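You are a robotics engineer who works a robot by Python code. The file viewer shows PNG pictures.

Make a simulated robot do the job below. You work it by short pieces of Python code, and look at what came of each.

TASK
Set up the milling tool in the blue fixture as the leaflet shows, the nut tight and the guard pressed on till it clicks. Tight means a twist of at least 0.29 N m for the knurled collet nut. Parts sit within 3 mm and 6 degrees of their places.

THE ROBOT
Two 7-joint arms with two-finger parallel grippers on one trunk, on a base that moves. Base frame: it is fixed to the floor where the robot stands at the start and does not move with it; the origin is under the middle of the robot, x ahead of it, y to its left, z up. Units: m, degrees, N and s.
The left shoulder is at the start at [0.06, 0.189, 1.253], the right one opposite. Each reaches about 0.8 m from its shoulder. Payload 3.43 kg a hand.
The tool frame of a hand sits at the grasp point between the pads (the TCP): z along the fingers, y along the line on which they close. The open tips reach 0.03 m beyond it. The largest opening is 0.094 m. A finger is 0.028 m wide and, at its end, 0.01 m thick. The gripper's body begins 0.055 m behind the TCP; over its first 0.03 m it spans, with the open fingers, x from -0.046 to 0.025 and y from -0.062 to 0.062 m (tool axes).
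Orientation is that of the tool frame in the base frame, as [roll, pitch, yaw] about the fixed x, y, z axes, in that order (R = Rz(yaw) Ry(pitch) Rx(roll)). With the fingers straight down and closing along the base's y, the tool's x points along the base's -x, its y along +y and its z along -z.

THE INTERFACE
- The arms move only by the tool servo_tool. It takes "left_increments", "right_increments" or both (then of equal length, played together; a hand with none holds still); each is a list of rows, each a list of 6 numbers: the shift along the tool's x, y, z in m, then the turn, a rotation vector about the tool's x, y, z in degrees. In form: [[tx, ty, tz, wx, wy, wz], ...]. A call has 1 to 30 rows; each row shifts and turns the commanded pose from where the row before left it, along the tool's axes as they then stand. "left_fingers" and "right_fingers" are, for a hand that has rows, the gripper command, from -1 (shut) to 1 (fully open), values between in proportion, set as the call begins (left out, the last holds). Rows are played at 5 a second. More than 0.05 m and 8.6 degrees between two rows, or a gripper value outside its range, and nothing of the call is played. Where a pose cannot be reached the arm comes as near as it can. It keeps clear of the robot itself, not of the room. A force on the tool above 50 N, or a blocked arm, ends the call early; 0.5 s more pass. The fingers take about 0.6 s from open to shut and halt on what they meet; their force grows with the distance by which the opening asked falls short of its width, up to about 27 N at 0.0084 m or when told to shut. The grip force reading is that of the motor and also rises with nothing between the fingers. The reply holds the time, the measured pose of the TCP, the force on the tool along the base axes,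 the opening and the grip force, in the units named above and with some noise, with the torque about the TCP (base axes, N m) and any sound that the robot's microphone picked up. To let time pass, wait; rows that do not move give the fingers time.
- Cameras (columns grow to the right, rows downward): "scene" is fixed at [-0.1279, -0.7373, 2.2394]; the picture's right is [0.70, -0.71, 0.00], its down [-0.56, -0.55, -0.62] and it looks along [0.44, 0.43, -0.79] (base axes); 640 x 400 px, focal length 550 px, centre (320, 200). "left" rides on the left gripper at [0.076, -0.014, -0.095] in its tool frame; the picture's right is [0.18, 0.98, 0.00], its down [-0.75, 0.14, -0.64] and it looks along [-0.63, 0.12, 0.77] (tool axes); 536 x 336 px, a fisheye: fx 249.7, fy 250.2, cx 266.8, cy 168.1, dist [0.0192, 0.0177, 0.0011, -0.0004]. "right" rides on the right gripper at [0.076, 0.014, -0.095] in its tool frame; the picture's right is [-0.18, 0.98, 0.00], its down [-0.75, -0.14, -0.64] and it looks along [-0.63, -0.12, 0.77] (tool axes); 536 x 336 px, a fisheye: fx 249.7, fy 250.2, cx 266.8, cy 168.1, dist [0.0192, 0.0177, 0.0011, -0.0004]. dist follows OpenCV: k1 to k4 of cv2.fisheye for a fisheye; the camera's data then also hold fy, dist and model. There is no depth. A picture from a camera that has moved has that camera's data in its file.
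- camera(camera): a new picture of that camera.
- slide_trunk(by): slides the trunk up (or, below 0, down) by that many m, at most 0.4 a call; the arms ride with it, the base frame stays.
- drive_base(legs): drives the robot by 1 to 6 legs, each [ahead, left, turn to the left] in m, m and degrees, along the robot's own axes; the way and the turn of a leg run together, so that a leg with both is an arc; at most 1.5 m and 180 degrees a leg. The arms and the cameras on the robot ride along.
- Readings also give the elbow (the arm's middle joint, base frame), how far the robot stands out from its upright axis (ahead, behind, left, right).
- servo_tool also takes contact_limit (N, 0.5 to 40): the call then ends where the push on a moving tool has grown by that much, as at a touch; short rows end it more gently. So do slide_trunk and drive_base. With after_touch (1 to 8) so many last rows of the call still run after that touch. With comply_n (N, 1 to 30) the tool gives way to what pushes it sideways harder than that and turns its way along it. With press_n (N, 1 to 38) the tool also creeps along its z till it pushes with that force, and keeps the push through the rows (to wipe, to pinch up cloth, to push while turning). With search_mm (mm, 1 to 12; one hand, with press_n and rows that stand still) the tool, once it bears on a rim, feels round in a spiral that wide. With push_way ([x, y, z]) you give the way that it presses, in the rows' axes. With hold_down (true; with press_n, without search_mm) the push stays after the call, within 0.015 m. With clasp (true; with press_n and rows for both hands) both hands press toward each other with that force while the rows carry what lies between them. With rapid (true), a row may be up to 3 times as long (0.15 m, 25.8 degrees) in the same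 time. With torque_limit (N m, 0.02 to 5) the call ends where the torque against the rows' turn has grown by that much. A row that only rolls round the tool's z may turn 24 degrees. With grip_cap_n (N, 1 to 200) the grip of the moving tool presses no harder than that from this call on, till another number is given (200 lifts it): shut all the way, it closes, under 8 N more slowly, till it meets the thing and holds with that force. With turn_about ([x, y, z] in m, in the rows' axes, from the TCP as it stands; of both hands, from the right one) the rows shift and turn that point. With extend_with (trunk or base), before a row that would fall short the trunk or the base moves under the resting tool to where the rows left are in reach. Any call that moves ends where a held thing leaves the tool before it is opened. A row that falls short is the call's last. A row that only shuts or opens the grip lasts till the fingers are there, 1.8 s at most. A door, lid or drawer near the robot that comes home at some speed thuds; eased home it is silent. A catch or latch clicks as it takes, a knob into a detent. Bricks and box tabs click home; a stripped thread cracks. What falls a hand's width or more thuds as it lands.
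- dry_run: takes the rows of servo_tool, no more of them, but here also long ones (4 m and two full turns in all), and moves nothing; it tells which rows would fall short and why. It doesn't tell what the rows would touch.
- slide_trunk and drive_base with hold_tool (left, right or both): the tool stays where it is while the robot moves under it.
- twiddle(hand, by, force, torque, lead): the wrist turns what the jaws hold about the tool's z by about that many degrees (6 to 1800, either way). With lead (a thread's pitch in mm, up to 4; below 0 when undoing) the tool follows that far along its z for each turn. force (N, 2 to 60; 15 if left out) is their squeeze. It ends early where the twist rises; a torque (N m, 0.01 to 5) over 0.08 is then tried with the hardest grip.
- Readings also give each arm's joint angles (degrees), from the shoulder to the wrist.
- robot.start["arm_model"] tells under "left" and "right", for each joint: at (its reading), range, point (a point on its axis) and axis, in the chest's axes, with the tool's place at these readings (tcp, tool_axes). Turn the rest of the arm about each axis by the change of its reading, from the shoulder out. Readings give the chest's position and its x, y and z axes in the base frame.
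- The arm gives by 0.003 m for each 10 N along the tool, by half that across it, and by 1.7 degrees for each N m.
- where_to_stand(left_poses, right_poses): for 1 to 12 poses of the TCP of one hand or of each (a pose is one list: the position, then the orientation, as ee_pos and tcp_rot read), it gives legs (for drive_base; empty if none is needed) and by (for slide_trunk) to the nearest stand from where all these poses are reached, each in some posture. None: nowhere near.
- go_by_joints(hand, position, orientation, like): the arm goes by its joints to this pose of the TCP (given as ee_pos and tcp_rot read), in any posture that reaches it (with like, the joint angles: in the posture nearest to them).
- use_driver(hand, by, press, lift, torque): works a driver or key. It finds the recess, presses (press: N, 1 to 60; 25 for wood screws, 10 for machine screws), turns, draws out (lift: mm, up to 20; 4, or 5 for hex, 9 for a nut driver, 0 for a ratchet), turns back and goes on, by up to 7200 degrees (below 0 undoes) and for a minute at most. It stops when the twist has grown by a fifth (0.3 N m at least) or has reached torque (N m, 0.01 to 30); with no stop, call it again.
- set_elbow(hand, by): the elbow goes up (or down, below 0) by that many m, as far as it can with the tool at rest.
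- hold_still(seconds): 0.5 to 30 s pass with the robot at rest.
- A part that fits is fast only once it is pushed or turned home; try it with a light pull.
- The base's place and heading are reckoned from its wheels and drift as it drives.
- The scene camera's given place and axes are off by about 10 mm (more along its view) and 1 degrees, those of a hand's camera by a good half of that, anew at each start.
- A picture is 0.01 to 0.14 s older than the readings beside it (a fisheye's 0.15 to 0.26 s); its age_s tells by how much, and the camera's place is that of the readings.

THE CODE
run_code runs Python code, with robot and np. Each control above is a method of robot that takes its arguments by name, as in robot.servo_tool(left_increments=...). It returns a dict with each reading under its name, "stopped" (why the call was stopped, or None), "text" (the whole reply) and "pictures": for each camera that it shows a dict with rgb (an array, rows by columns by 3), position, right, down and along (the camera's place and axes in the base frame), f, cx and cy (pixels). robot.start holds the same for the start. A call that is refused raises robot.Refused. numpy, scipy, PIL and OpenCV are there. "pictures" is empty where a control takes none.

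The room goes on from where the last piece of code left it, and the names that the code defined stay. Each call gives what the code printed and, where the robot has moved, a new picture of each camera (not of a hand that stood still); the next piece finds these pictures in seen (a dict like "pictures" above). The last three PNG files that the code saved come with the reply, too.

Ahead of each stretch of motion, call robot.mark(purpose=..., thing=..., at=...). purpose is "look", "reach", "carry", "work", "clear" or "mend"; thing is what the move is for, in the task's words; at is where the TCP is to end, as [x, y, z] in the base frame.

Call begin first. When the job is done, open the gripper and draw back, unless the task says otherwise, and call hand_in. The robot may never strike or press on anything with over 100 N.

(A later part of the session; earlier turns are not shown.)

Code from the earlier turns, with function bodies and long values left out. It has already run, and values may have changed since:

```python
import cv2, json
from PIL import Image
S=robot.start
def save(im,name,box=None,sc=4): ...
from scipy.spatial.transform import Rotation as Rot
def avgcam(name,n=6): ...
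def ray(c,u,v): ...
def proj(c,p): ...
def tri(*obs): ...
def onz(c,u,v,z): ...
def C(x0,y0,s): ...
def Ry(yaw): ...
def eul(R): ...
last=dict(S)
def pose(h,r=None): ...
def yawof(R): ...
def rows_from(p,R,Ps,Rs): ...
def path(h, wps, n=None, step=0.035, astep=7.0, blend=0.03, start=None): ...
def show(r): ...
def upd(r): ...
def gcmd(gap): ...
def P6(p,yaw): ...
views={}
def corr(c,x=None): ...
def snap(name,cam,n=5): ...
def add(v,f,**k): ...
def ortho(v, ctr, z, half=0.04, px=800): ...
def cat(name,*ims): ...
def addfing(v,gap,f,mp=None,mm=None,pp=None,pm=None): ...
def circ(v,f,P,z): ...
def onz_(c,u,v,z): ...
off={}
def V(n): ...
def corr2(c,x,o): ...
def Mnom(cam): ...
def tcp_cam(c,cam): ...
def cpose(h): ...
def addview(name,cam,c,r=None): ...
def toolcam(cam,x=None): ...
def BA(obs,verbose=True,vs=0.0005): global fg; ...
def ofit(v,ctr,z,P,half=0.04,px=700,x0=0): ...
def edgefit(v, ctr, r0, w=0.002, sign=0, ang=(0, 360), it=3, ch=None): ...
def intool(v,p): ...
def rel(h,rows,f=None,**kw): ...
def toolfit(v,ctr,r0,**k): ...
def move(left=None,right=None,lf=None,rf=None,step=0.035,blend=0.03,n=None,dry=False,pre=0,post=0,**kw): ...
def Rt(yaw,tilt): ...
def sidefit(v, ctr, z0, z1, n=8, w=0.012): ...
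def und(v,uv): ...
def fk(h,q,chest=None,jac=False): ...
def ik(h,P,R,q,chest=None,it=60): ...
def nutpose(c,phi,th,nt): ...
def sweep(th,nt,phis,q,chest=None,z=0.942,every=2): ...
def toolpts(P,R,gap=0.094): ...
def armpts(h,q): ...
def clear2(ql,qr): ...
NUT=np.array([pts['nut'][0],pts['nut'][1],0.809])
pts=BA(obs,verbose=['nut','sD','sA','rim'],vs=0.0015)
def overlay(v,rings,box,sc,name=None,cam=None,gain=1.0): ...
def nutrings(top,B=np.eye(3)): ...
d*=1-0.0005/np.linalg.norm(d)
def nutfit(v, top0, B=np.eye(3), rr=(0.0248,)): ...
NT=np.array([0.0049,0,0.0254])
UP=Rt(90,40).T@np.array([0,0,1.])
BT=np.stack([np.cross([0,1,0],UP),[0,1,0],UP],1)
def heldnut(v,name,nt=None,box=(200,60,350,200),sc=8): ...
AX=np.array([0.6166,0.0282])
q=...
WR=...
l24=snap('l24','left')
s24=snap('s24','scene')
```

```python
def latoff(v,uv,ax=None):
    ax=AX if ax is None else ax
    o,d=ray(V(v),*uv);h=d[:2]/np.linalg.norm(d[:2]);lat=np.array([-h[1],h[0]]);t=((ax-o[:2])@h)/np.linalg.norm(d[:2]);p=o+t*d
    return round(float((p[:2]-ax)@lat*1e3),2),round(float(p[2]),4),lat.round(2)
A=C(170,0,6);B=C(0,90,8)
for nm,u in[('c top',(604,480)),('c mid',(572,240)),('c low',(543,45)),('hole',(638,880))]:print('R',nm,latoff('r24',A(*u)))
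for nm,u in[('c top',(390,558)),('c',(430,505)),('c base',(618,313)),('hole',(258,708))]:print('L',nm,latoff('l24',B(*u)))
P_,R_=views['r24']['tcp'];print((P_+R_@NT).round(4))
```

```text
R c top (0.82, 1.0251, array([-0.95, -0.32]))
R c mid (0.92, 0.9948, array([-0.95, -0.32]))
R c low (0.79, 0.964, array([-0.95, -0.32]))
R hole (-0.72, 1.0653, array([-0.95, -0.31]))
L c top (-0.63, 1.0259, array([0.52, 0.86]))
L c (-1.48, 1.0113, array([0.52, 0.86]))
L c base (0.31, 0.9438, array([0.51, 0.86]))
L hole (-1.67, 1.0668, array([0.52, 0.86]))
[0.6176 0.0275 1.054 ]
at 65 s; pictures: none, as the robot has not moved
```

```python
def axrings(ax): return [([*ax,.9405],.0195,(255,255,0)),([*ax,.9425],.0157,(255,0,255)),([*ax,.9465],.0135,(255,0,0)),([*ax,.968],.006,(255,0,0)),([*ax,1.0],.006,(0,255,255)),([*ax,1.02],.006,(0,255,255))]
off['l24']=off['l20'].copy()
nc=P_+R_@NT
overlay('l24',axrings(AX)+nutrings(nc+[0,0,.0115]),(10,105,110,205),12,'a.png',gain=1.3)
overlay('r24',axrings(AX),(225,0,300,60),14,'b.png')
overlay('l20',axrings(AX)+[([*AX,1.034],.006,(0,255,255))],(30,100,110,180),12,'c.png',gain=1.3)
print(views['l24']['tcp'][0],views['l20']['tcp'][0],off['l20'])
```

```text
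[0.38668116 0.24572891 1.14092652] [0.38705571 0.24523631 1.14059849] [ 7.99002026e-04 -5.78507713e-04  7.02229198e-04 -1.52815580e-04
 -1.81529052e-04  4.42427464e-05]
at 65 s; pictures: a.png, b.png, c.png
```

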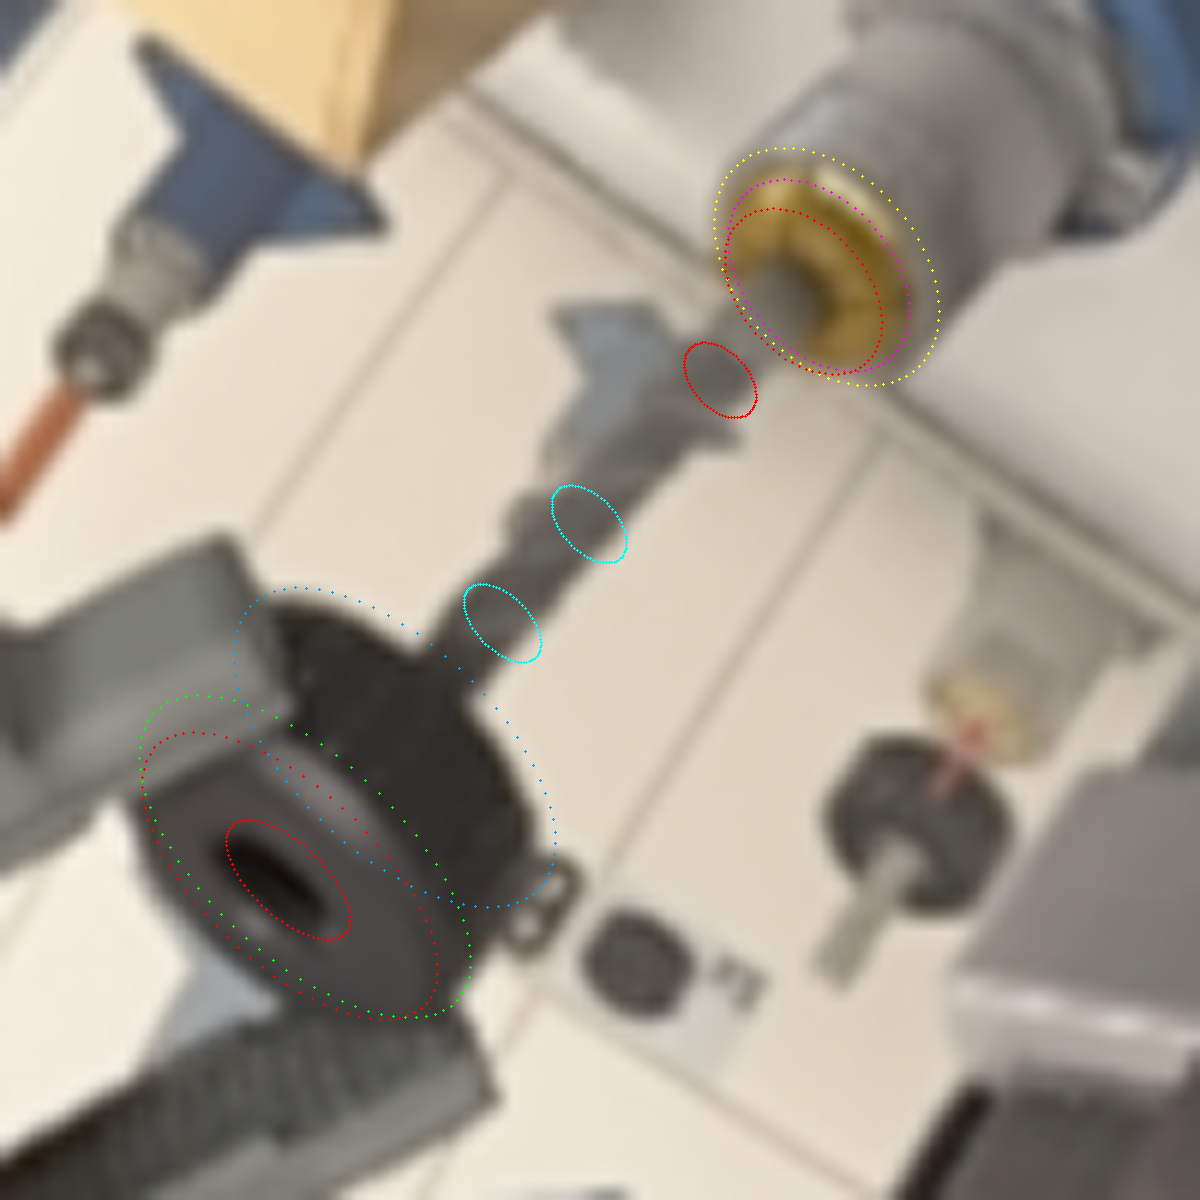

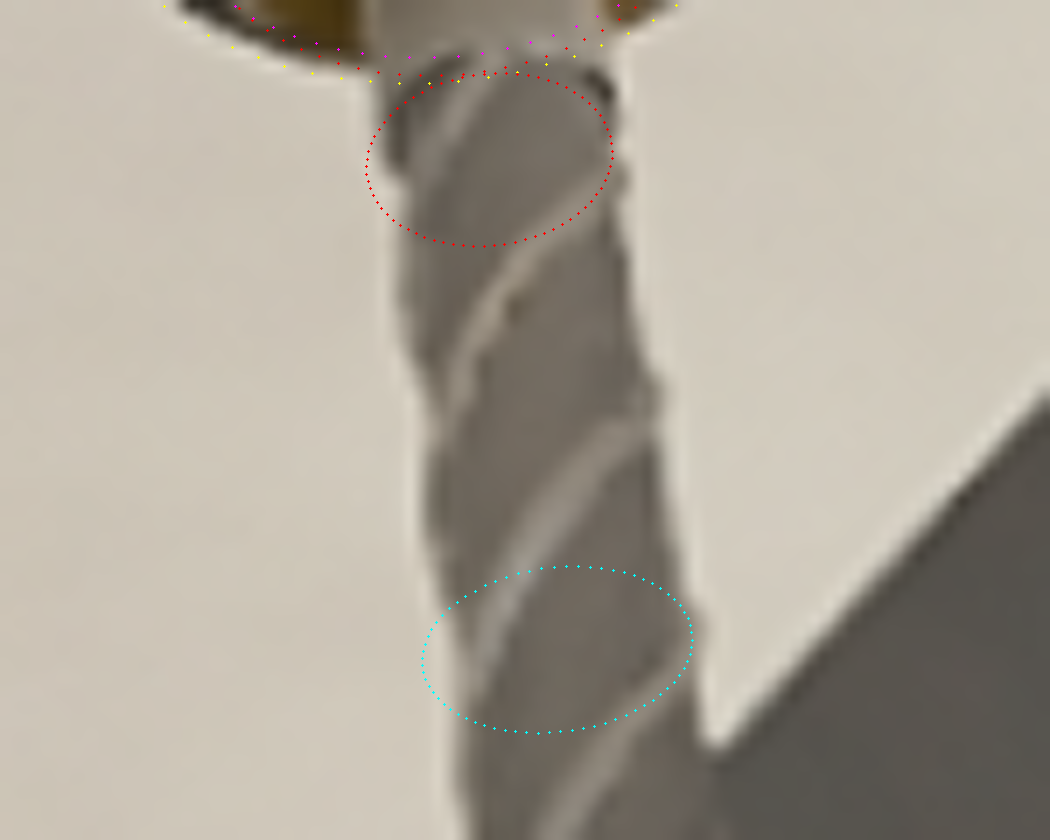

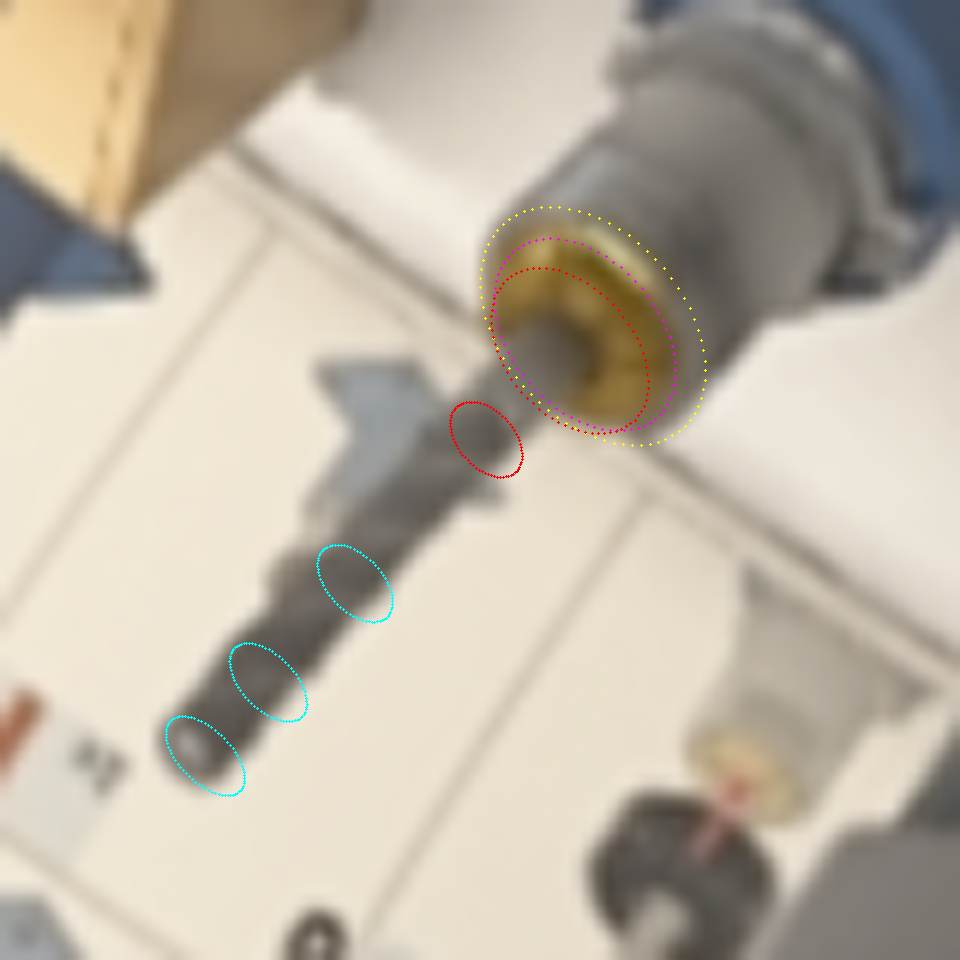

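```python
def wrel(h,ds,f=None,**kw):
    R=Rot.from_matrix([cpose(h)[1],pose(h)[1]]).mean().as_matrix()
    return rel(h,[list(R.T@np.array(d,float)) for d in ds],f=f,**kw)
r=wrel('right',[[-0.0018,0.0005,-0.003]]+[[0,0,-0.005]]*7,contact_limit=3)
r25=snap('r25','right')
if r['stopped'] is None:
    r=wrel('right',[[0,0,-z] for z in(.008,.014,.016,.010,.004)])
r26=snap('r26','right');l26=snap('l26','left');off['l26']=off['l20'].copy()
heldnut('r25','a.png',box=(190,0,360,220),sc=5);
overlay('r26',axrings(AX),(190,0,360,240),5,'b.png',gain=1.3);save(l26['rgb'],'c.png',(0,60,140,200),7)
P_,R_=views['r26']['tcp'];print((P_+R_@NT).round(4))
```

```text
left [0.3884 0.2446 1.1406] yaw 20.0 [179.9, 0.0, -160.0] F [0.8, 0.5, -0.8] T [-0.01, 0.01, 0.0] gap 0.0939 0.1
right [0.6214 0.0182 1.0416] yaw 111.7 [180.0, 40.1, -68.3] F [0.1, -0.4, -1.9] T [-0.03, -0.03, 0.0] gap 0.0497 27.3
stopped None clock 67.0 {"right joints allow a turn about the tool's z of": [120.0, -210.0]}
  cam-pose right [0.6218 0.0181 1.039 ] yaw 111.8 z [-0.2405  0.5984 -0.7642]
left [0.3885 0.2447 1.1406] yaw 20.0 [179.9, 0.0, -160.0] F [0.1, 0.0, -0.9] T [-0.04, -0.05, 0.0] gap 0.0939 0.1
right [0.6199 0.0165 0.9871] yaw 111.6 [179.8, 40.2, -68.4] F [-0.5, -0.4, -2.5] T [0.0, -0.05, -0.01] gap 0.0497 27.3
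stopped None clock 68.2 {"right joints allow a turn about the tool's z of": [130.0, -210.0]}
  cam-pose right [0.6207 0.0169 0.9876] yaw 111.7 z [-0.2407  0.598  -0.7645]
[0.616  0.0286 0.965 ]
at 68 s; pictures: scene, right, a.png, b.png, c.png
```

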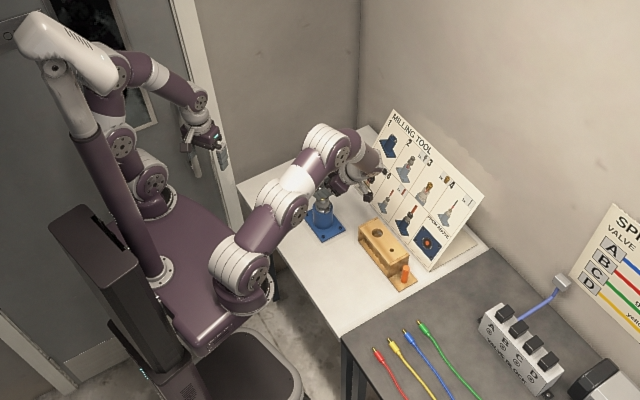

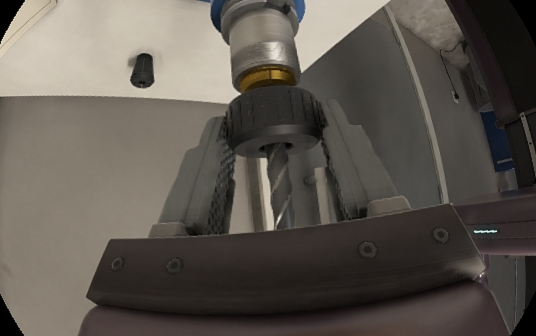

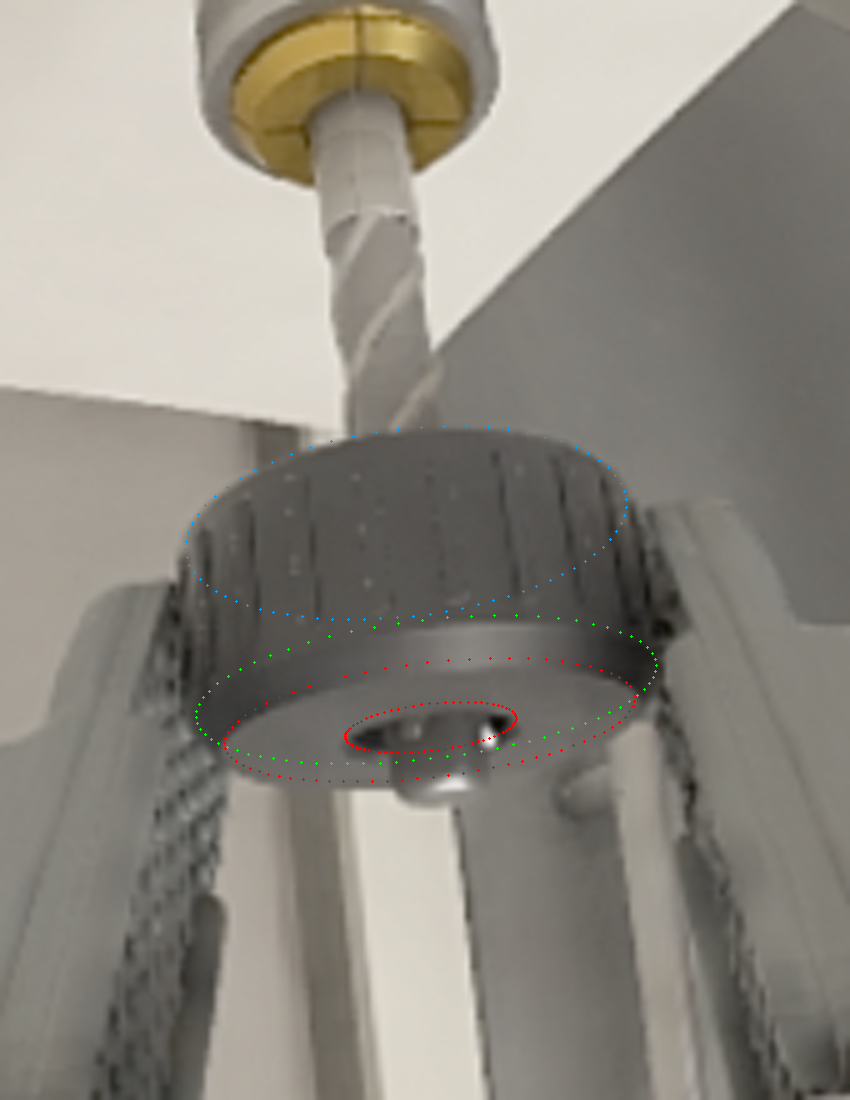

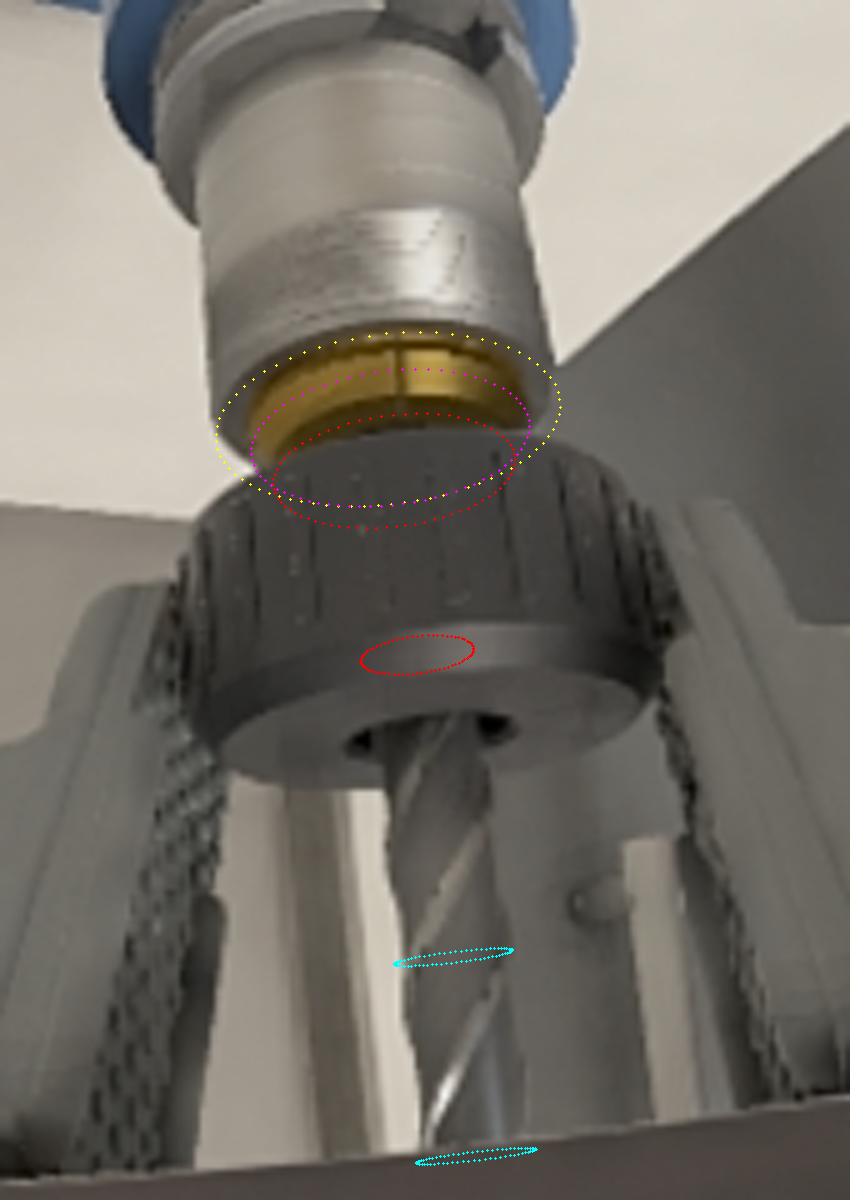

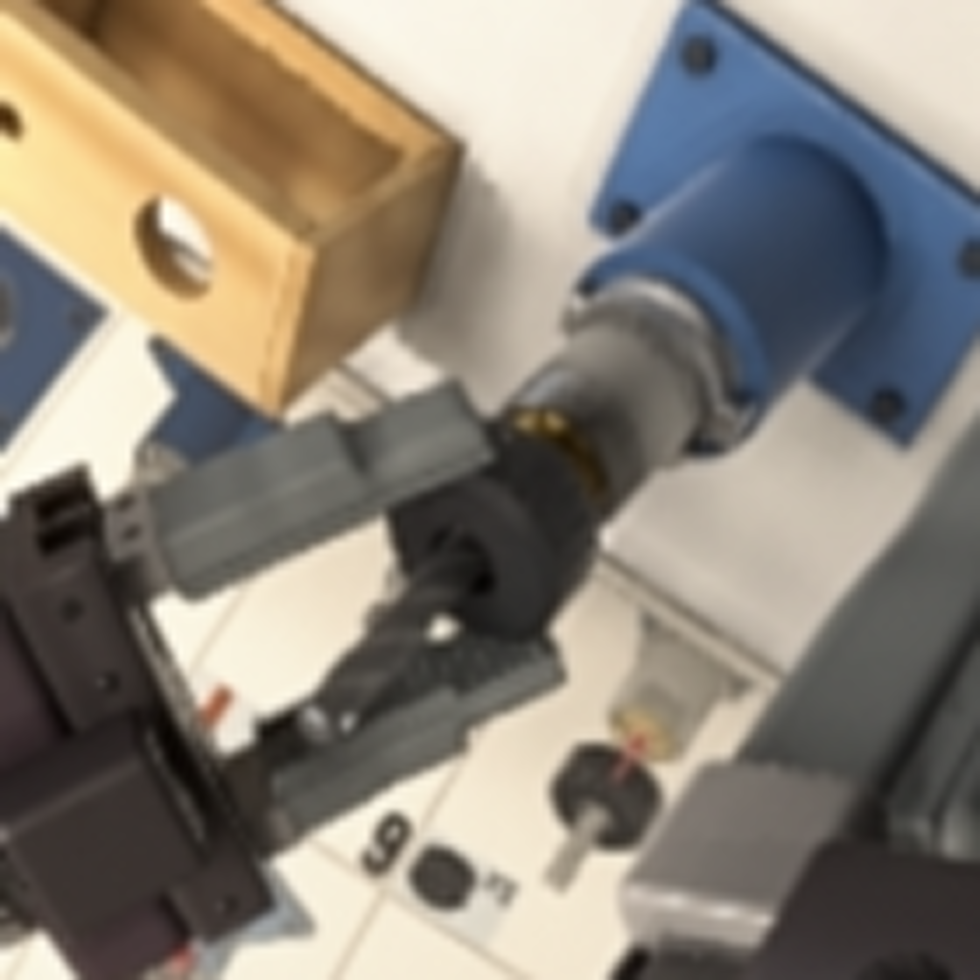

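```python
def sil(v,cam,c,u,r_,hs,w=0.004,pol=0):
    # measured lateral offsets of both silhouette edges of a cylinder (axis through c along u) at heights hs
    g=views[v]['rgb'].astype(np.float32).mean(2);out=[]
    for h in hs:
        p=np.array(c)+h*u;d=p-cam['position'];dh=d-(d@u)*u;D=np.linalg.norm(dh);e=dh/D;lat=np.cross(u,e);res=[]
        for sg in(-1,1):
            n=sg*lat*np.sqrt(1-(r_/D)**2)-e*r_/D;s=np.linspace(-w,w,81)
            uv=proj(cam,p+(r_+s)[:,None]*n).astype(np.float32)[None]
            pr=cv2.GaussianBlur(cv2.remap(g,uv[...,0],uv[...,1],cv2.INTER_CUBIC),(11,1),2.5)[0];dd=np.gradient(pr);dd=np.abs(dd) if pol==0 else dd*pol
            res.append(s[dd[3:-3].argmax()+3])
        out.append([h*1e3,(res[1]-res[0])/2*1e3,(res[1]+res[0])/2*1e3])
    return np.array(out).round(2),lat.round(2),round(D,4)
TC=toolcam('right')
print('holder',*sil('r26',TC,NT,UP,0.020,np.arange(-0.052,-0.027,0.003),pol=1),sep='\n')
print('nut (r24)',*sil('r22',TC,NT+[0,-0.0005,0],UP,0.025,np.arange(-0.008,0.008,0.003),pol=1),sep='\n')
print('cutter',*sil('r26',TC,NT,UP,0.006,np.arange(0.02,0.05,0.005),w=0.003),sep='\n')
def toolrings(h,dx=(0,0,0)):
    c=NT+np.array(dx)-h*UP
    return [(c,.0200,(255,255,0),BT),(c,.0162,(255,0,255),BT),(c+.0060*UP,.0135,(255,0,0),BT),(c-0.0415*UP,.0235,(0,255,255),BT),(c-0.058*UP,.030,(0,255,0),BT)]
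overlay('r26',toolrings(0.026),(200,0,330,110),10,'a.png',cam=TC)
P_,R_=views['r26']['tcp']
overlay('l26',axrings(AX)[:1]+nutrings(P_+R_@NT+[0,0,.0115]),(40,95,120,175),14,'b.png',gain=1.5)
```

```text
holder
[[-5.2e+01 -6.5e-01 -5.0e-02]
 [-4.9e+01 -6.0e-01 -2.0e-01]
 [-4.6e+01 -5.5e-01  5.0e-02]
 [-4.3e+01 -7.5e-01 -5.0e-02]
 [-4.0e+01 -6.0e-01 -1.0e-01]
 [-3.7e+01 -7.0e-01  0.0e+00]
 [-3.4e+01 -7.5e-01  5.0e-02]
 [-3.1e+01 -5.5e-01 -5.0e-02]
 [-2.8e+01 -1.1e+00 -5.0e-01]]
[-0.05  1.    0.04]
0.1258
nut (r24)
[[-8.   -0.25  0.15]
 [-5.   -0.15  0.35]
 [-2.   -0.05  0.25]
 [ 1.   -0.15  0.35]
 [ 4.   -0.15  0.25]
 [ 7.    0.    0.2 ]]
[-0.06  1.    0.05]
0.1258
cutter
[[20.    0.07 -0.6 ]
 [25.   -0.68 -0.45]
 [30.   -0.22 -0.67]
 [35.   -0.98 -1.35]
 [40.   -1.43 -1.2 ]
 [45.   -0.19 -0.79]]
[-0.05  1.    0.04]
0.1258
at 68 s; pictures: a.png, b.png
```

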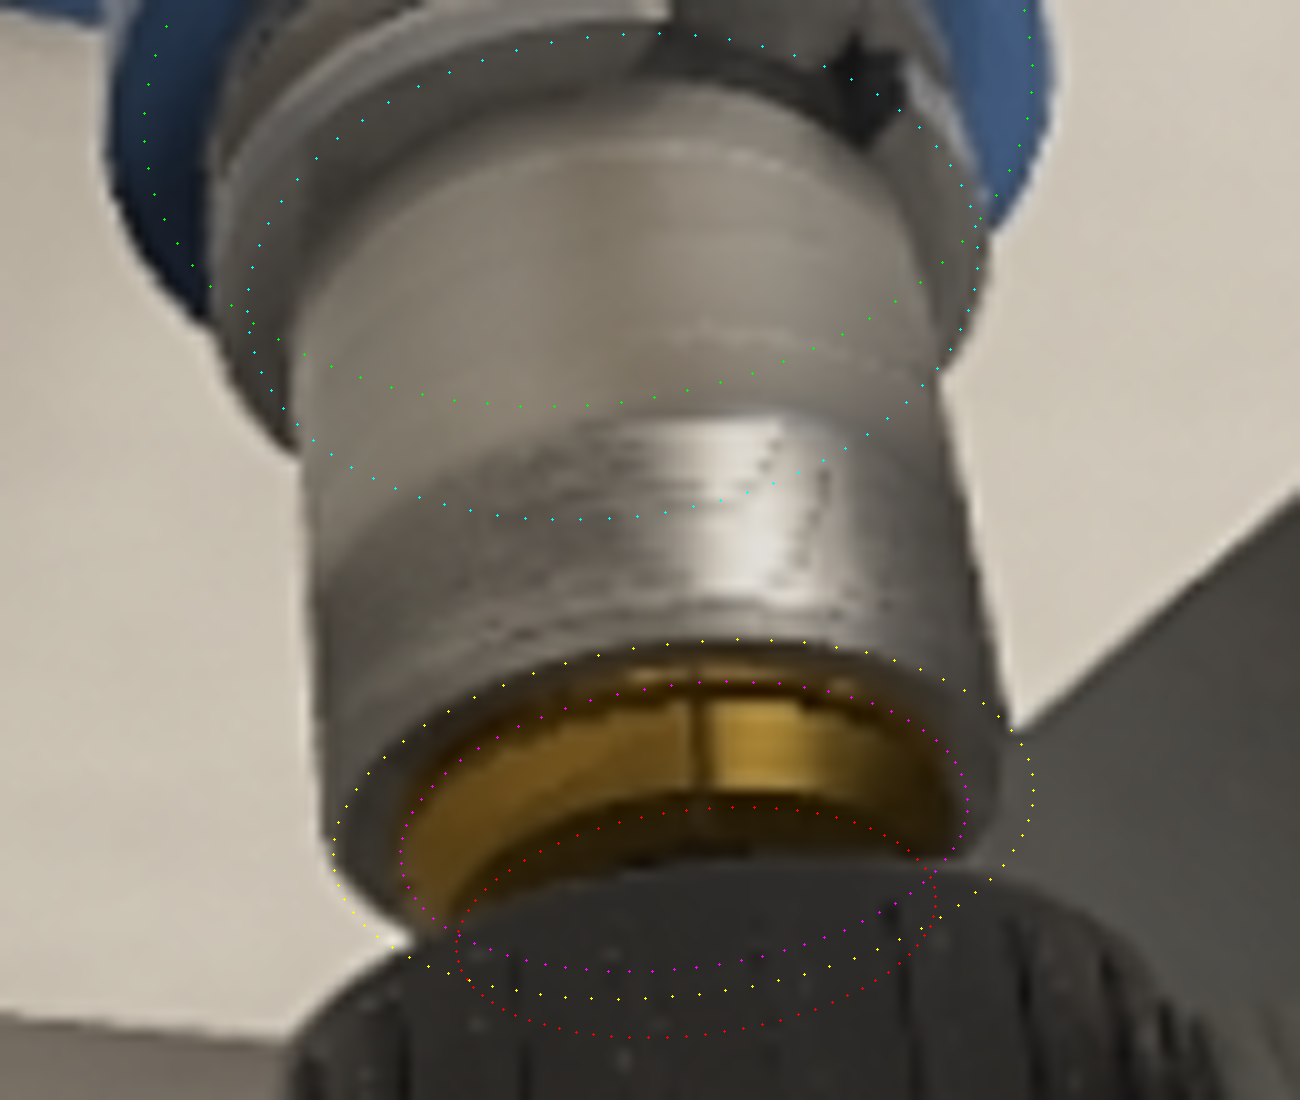

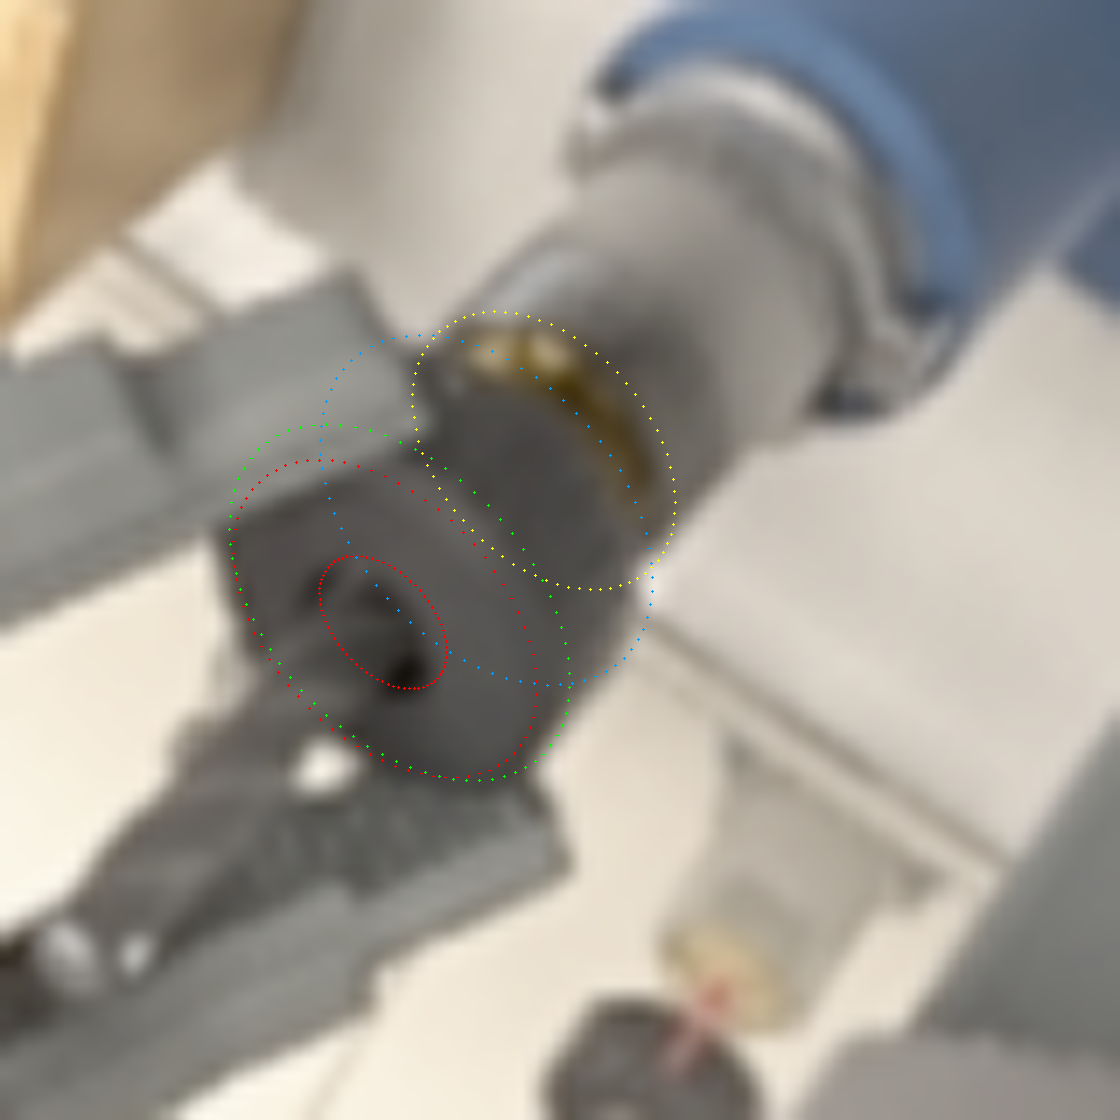

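```python
r=wrel('right',[[0.0002,0.0009,-0.003],[0,0,-0.005],[0,0,-0.004]]+[[0,0,-0.0025]]*7,contact_limit=4)
r27=snap('r27','right');l27=snap('l27','left');off['l27']=off['l20'].copy()
P_,R_=views['r27']['tcp'];print((P_+R_@NT).round(4))
np.set_printoptions(suppress=True)
print('holder',*sil('r27',TC,NT,UP,0.020,np.arange(-0.036,-0.020,0.003),pol=1),sep='\n')
overlay('r27',toolrings(0.010)+nutrings(NT+.011*UP,BT),(200,0,350,170),7,'a.png',cam=TC,gain=1.3)
save(l27['rgb'],'b.png',(20,80,130,190),9)
```

```text
left [0.3886 0.2446 1.1406] yaw 20.0 [179.9, 0.0, -160.0] F [0.0, -0.2, -0.1] T [0.02, 0.03, -0.03] gap 0.0939 0.2
right [0.6212 0.0163 0.9691] yaw 111.7 [179.9, 40.3, -68.3] F [0.8, 0.1, -0.5] T [-0.02, 0.03, 0.02] gap 0.0497 26.7
stopped stopped in row 8 (right hand): the force on the tool changed by as much as was asked; the commanded pose now lies on the row's line, as far along as the tool got clock 70.3 {"right joints allow a turn about the tool's z of": [130.0, -210.0], 'stopped in row 8 (right hand)': "the force on the tool changed by as much as was asked; the commanded pose now lies on the row's line, as far along as the tool got"}
  cam-pose right [0.6218 0.0161 0.9665] yaw 111.6 z [-0.2397  0.5982 -0.7647]
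[0.6171 0.0278 0.944 ]
holder
[[-36.    -0.2    1.2 ]
 [-33.    -0.2    0.  ]
 [-30.    -0.05  -0.05]
 [-27.    -0.2   -0.1 ]
 [-24.    -0.05   0.05]
 [-21.    -0.15  -0.25]]
[-0.05  1.    0.04]
0.1258
at 70 s; pictures: scene, right, a.png, b.png
```

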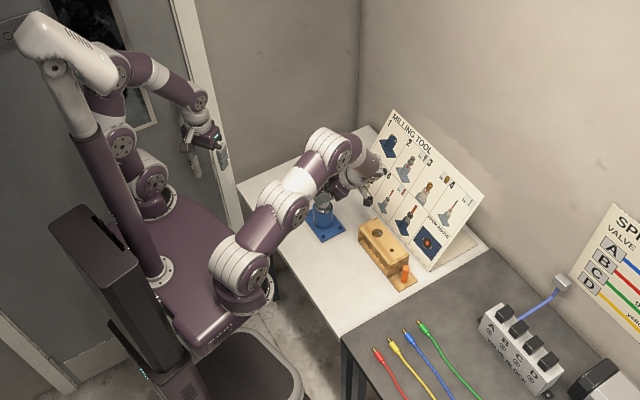

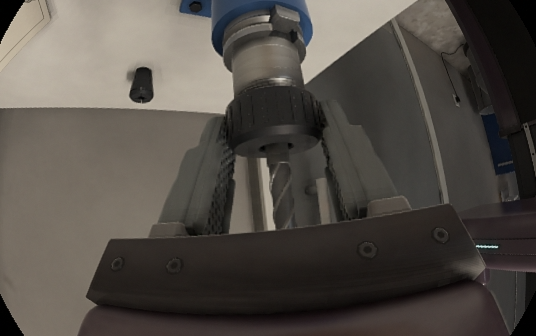

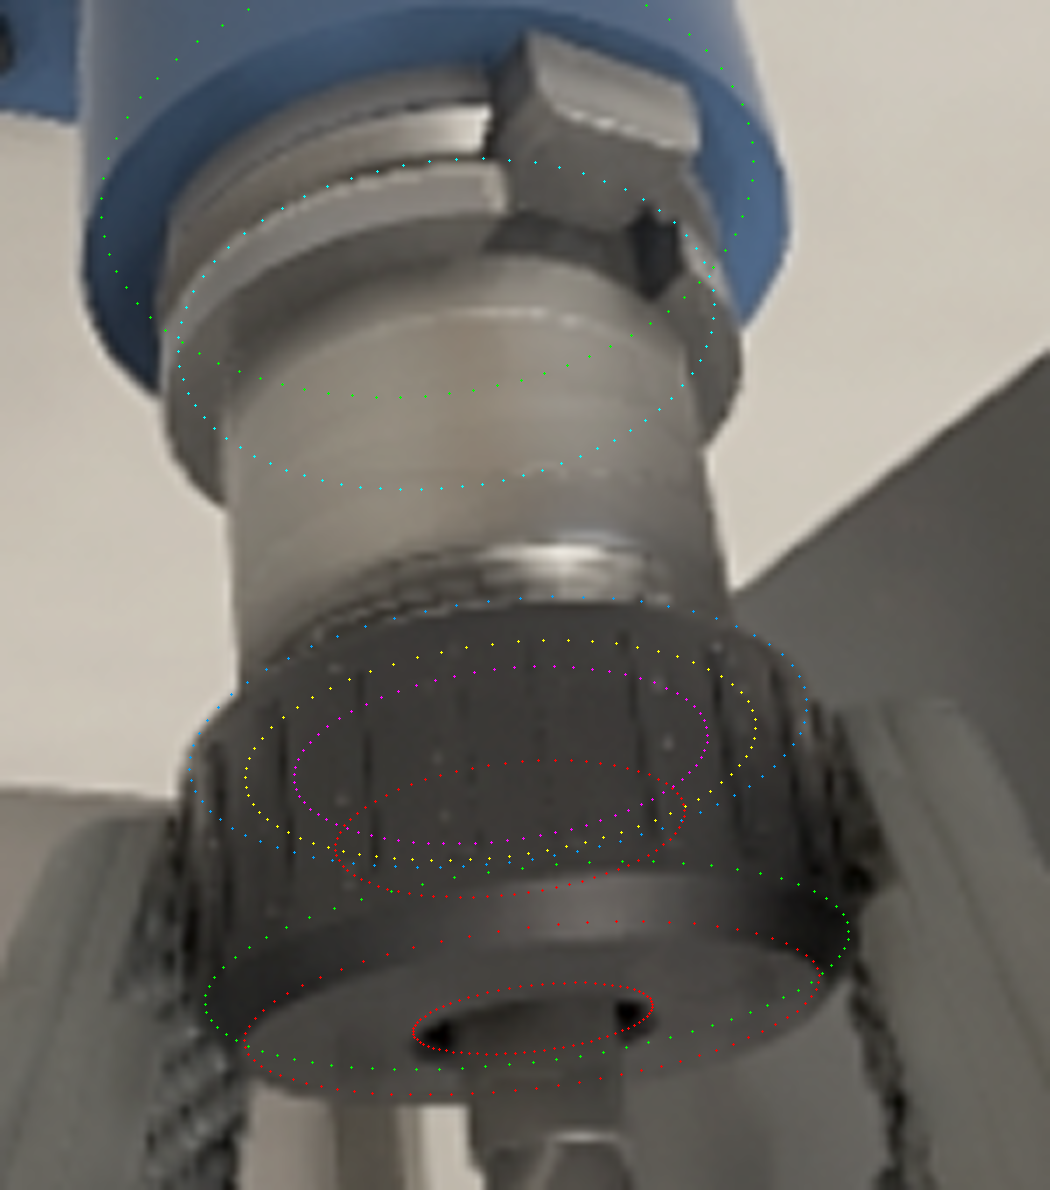

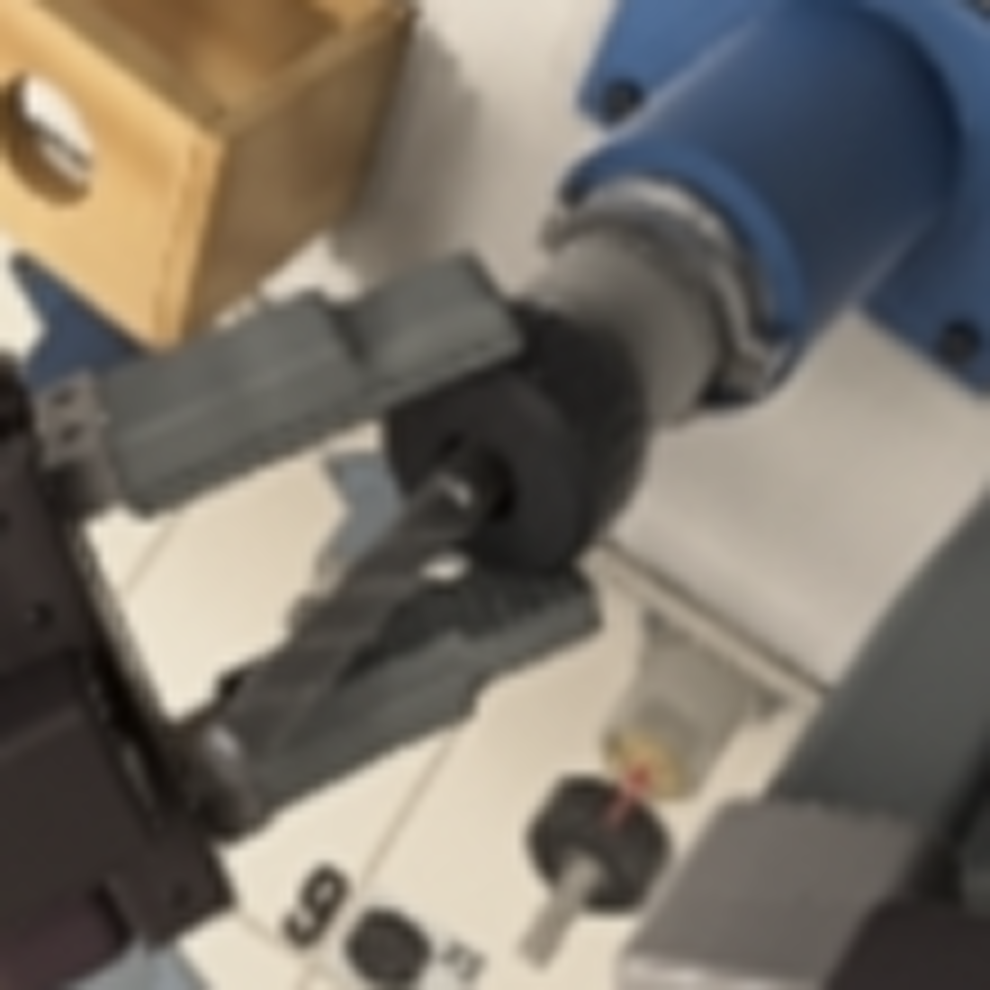

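```python
def ease(total,mx=8.0):
    n=int(np.ceil(abs(total)/mx))+1
    w=np.minimum(1,np.minimum(np.arange(n)+1,n-np.arange(n))/2.0);return w/w.sum()*total
def turnrows(total,lead=0.0,mx=8.0,explicit=False):
    # total>0: clockwise seen from above
    rows=[]
    for a in ease(total,mx):
        rv=-UP*a;t=-UP*lead*a/360
        if explicit: t=t+NT-Rot.from_rotvec(rv,degrees=True).apply(NT)
        rows.append([float(x) for x in (*t,*rv)])
    return rows
for tot in(160,170,180):print(tot,robot.dry_run(right_increments=turnrows(tot,0.0015,explicit=True))['text'])
q=np.array(last['right_joint angles']);print(q,last['chest position'])
for ph in range(112,-70,-15):
    q,e=ik('right',*nutpose([*AX,.945],ph,40,NT),q);print(ph,q.round(0),round(e,4),clear2(last['left_joint angles'],q))
```

```text
160 every row is in reach
170 every row is in reach
180 every row is in reach
[  -5.4   69.1   -6.9   84.5 -132.8  -57.5   38.6] [0.1306, 0.0397, 1.2339]
112 [  -5.   70.   -7.   84. -133.  -57.   39.] 0.0 0.259
97 [  -4.   64.   -4.   94. -119.  -47.   36.] 0.0 0.244
82 [  -5.   59.   -0.  103. -100.  -40.   29.] 0.0 0.23
67 [ -7.  54.   5. 109. -75. -35.  19.] 0.0 0.218
52 [-11.  50.  10. 113. -48. -35.   9.] 0.0 0.207
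37 [-16.  47.  14. 116. -23. -36.   3.] 0.0 0.195
22 [-23.  46.  15. 116.   1. -37.   0.] 0.0 0.174
7 [-29.  47.  14. 115.  24. -36.  -3.] 0.0 0.138
-8 [-35.  49.  10. 113.  50. -35.  -9.] 0.0 0.103
-23 [-38.  54.   5. 109.  77. -35. -20.] 0.0 0.075
-38 [-40.  59.  -0. 102. 101. -40. -30.] 0.0 0.056
-53 [-41.  64.  -4.  94. 120. -48. -36.] 0.0 0.047
-68 [-40.  70.  -7.  84. 134. -58. -39.] 0.0 0.051
at 70 s; pictures: scene
```

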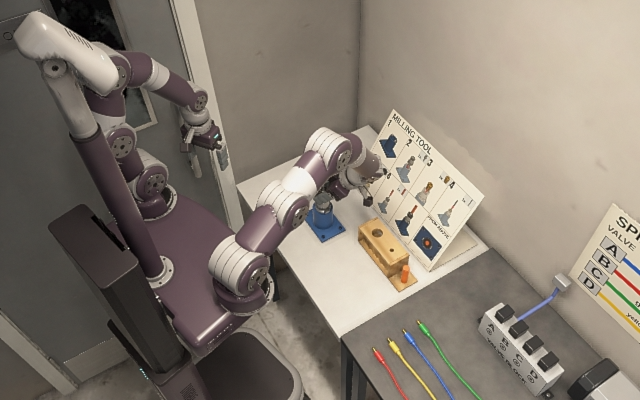

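```python
robot.mark(purpose='work',thing='collet nut',at=[float(x) for x in nutpose([*AX,0.944],-58,40,NT)[0]])
def nutstate(r):
    P,R=pose('right',r);P2,R2=cpose('right');c=P+R@NT;F=np.array(r['right_contact_force']);T=np.array(r['right_ft_torque'])+np.cross(P-c,F)
    print('nut centre',c.round(4),(P2+R2@NT).round(4),'phi %.1f'%yawof(R),'up',(R@UP).round(3),'F',F,'T about nut',T.round(3),'mean',r.get('right_mean force'),r.get('right_joint angles'),r['chest position'][2])
def turn(total,lead=0.0015,mx=6.0,**kw):
    r=robot.servo_tool(right_increments=turnrows(total,lead,mx),turn_about=[float(x) for x in NT],**kw)
    last.update({k:v for k,v in r.items() if k!='pictures'})
    print('stopped:',r['stopped'],'clock',r['clock'],'gap',r['right_finger_gap'],{k:v for k,v in r.items() if k not in S and 'allow' not in k and 'mean' not in k and 'stopped' not in k});nutstate(r);return r
DOWN=[float(x) for x in -UP]
r=turn(70,lead=0,press_n=2,push_way=DOWN,torque_limit=0.25)
r28=snap('r28','right')
print('holder',*sil('r28',TC,NT,UP,0.020,np.arange(-0.033,-0.020,0.003),pol=1),sep='\n')
overlay('r28',nutrings(NT+.011*UP,BT),(200,0,350,170),7,'a.png',cam=TC,gain=1.3)
```

```text
stopped: None clock 73.3 gap 0.0497 {}
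nut centre [0.6158 0.028  0.9465] [0.6148 0.0275 0.944 ] phi 41.8 up [-0.002  0.002  1.   ] F [ 0.1 -0.4 -1.8] T about nut [-0.086 -0.205  0.045] mean None [-14.6, 45.7, 15.0, 114.0, -30.3, -35.6, 3.8] 1.2339
holder
[[-33.     0.15  -0.15]
 [-30.     1.85   1.75]
 [-27.     0.75   0.75]
 [-24.    -1.6   -1.9 ]
 [-21.    -0.45  -0.55]]
[-0.05  1.    0.04]
0.1258
at 73 s; pictures: scene, right, a.png
```

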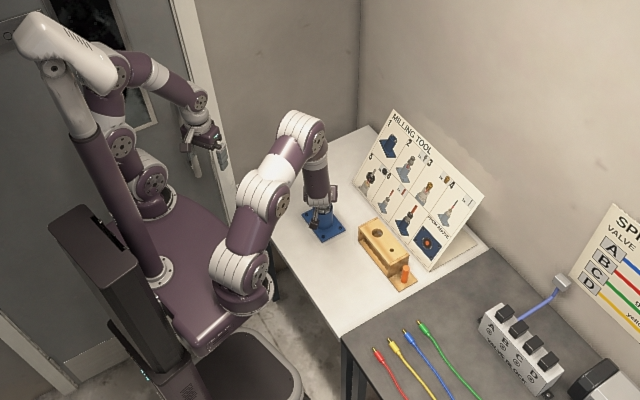

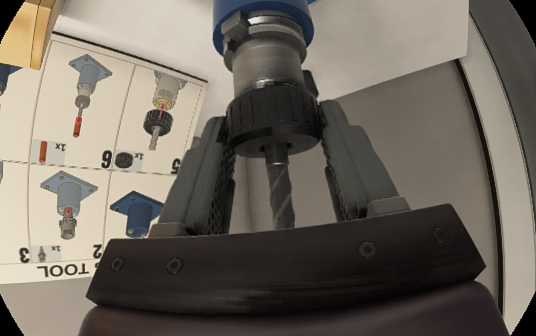

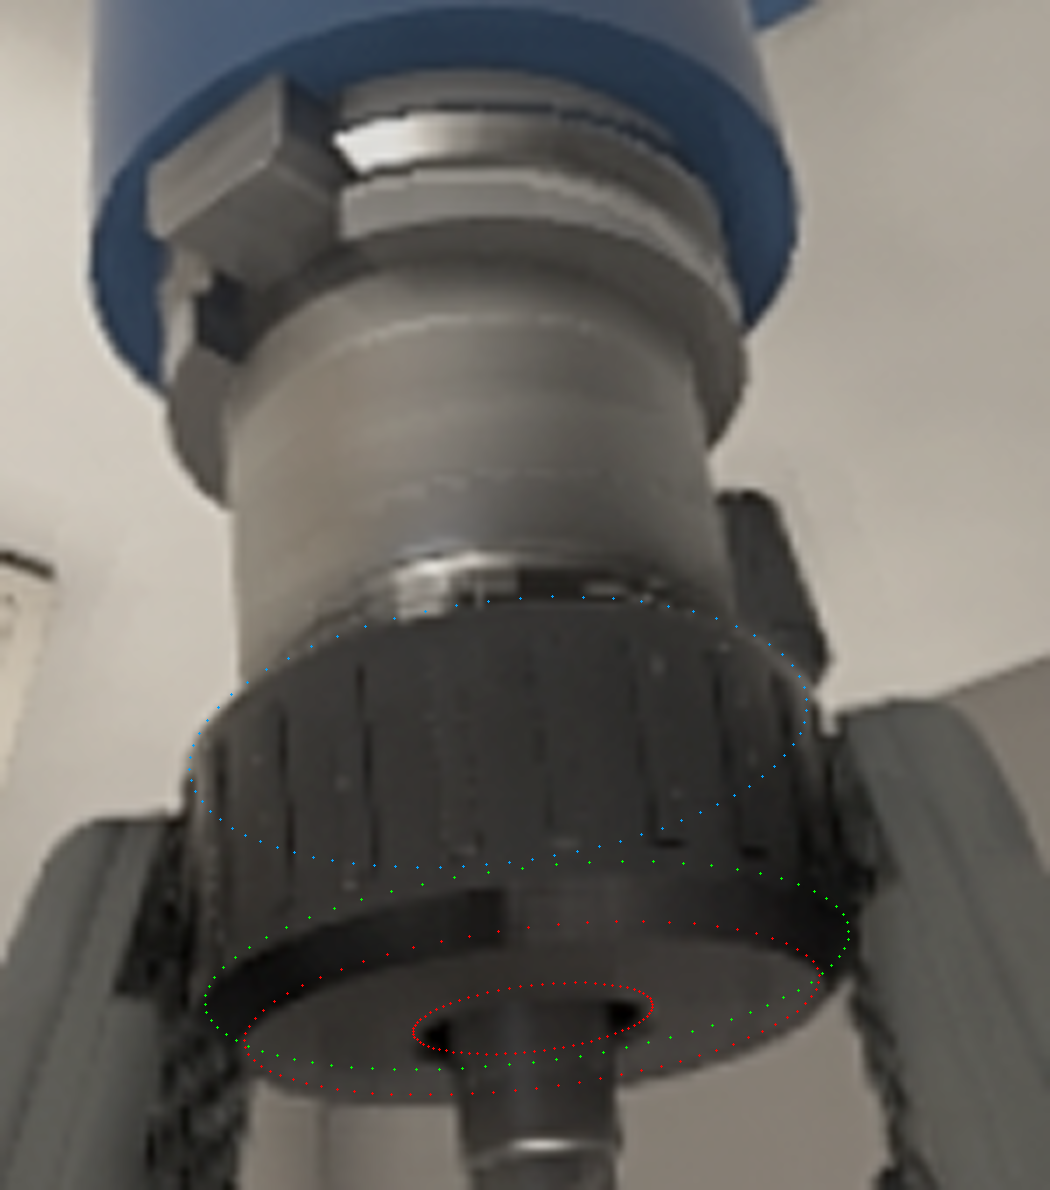

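```python
r=turn(100,lead=0.0015,press_n=2,push_way=DOWN,torque_limit=0.25)
r29=snap('r29','right')
overlay('r29',nutrings(NT+.011*UP,BT),(200,0,350,170),7,'a.png',cam=TC,gain=1.3)
def profile(v,nt=None):
    # heights (mm from the held nut's middle) of edges along the holder's front line
    nt=NT if nt is None else nt;g=views[v]['rgb'].astype(np.float32)
    f=TC['position']-nt;f-=UP*(f@UP);f/=np.linalg.norm(f);hs=np.arange(-0.075,-0.040,0.0001)
    uv=proj(TC,nt+0.031*f+hs[:,None]*UP).astype(np.float32)[None];pr=cv2.remap(g,uv[...,0],uv[...,1],cv2.INTER_CUBIC)[0]
    return hs,pr
import matplotlib;matplotlib.use('Agg');import matplotlib.pyplot as plt
plt.figure(figsize=(10,5))
for v in('r27','r28','r29'):
    hs,pr=profile(v);plt.plot(hs*1e3,pr[:,2],label=v)
plt.legend();plt.grid();plt.savefig('b.png')
```

```text
stopped: None clock 77.2 gap 0.0497 {}
nut centre [0.6147 0.0284 0.9453] [0.6165 0.0298 0.9428] phi -58.0 up [ 0.008 -0.001  1.   ] F [ 0.2 -1.9  0.2] T about nut [0.005 0.186 0.04 ] mean None [-40.7, 64.6, -2.6, 88.8, 126.3, -51.6, -38.5] 1.234
Traceback (most recent call last):
  File "code57", line 11, in <module>
    import matplotlib;matplotlib.use('Agg');import matplotlib.pyplot as plt
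    ^^^^^^^^^^^^^^^^^
ModuleNotFoundError: No module named 'matplotlib'
at 77 s; pictures: scene, right, a.png
```

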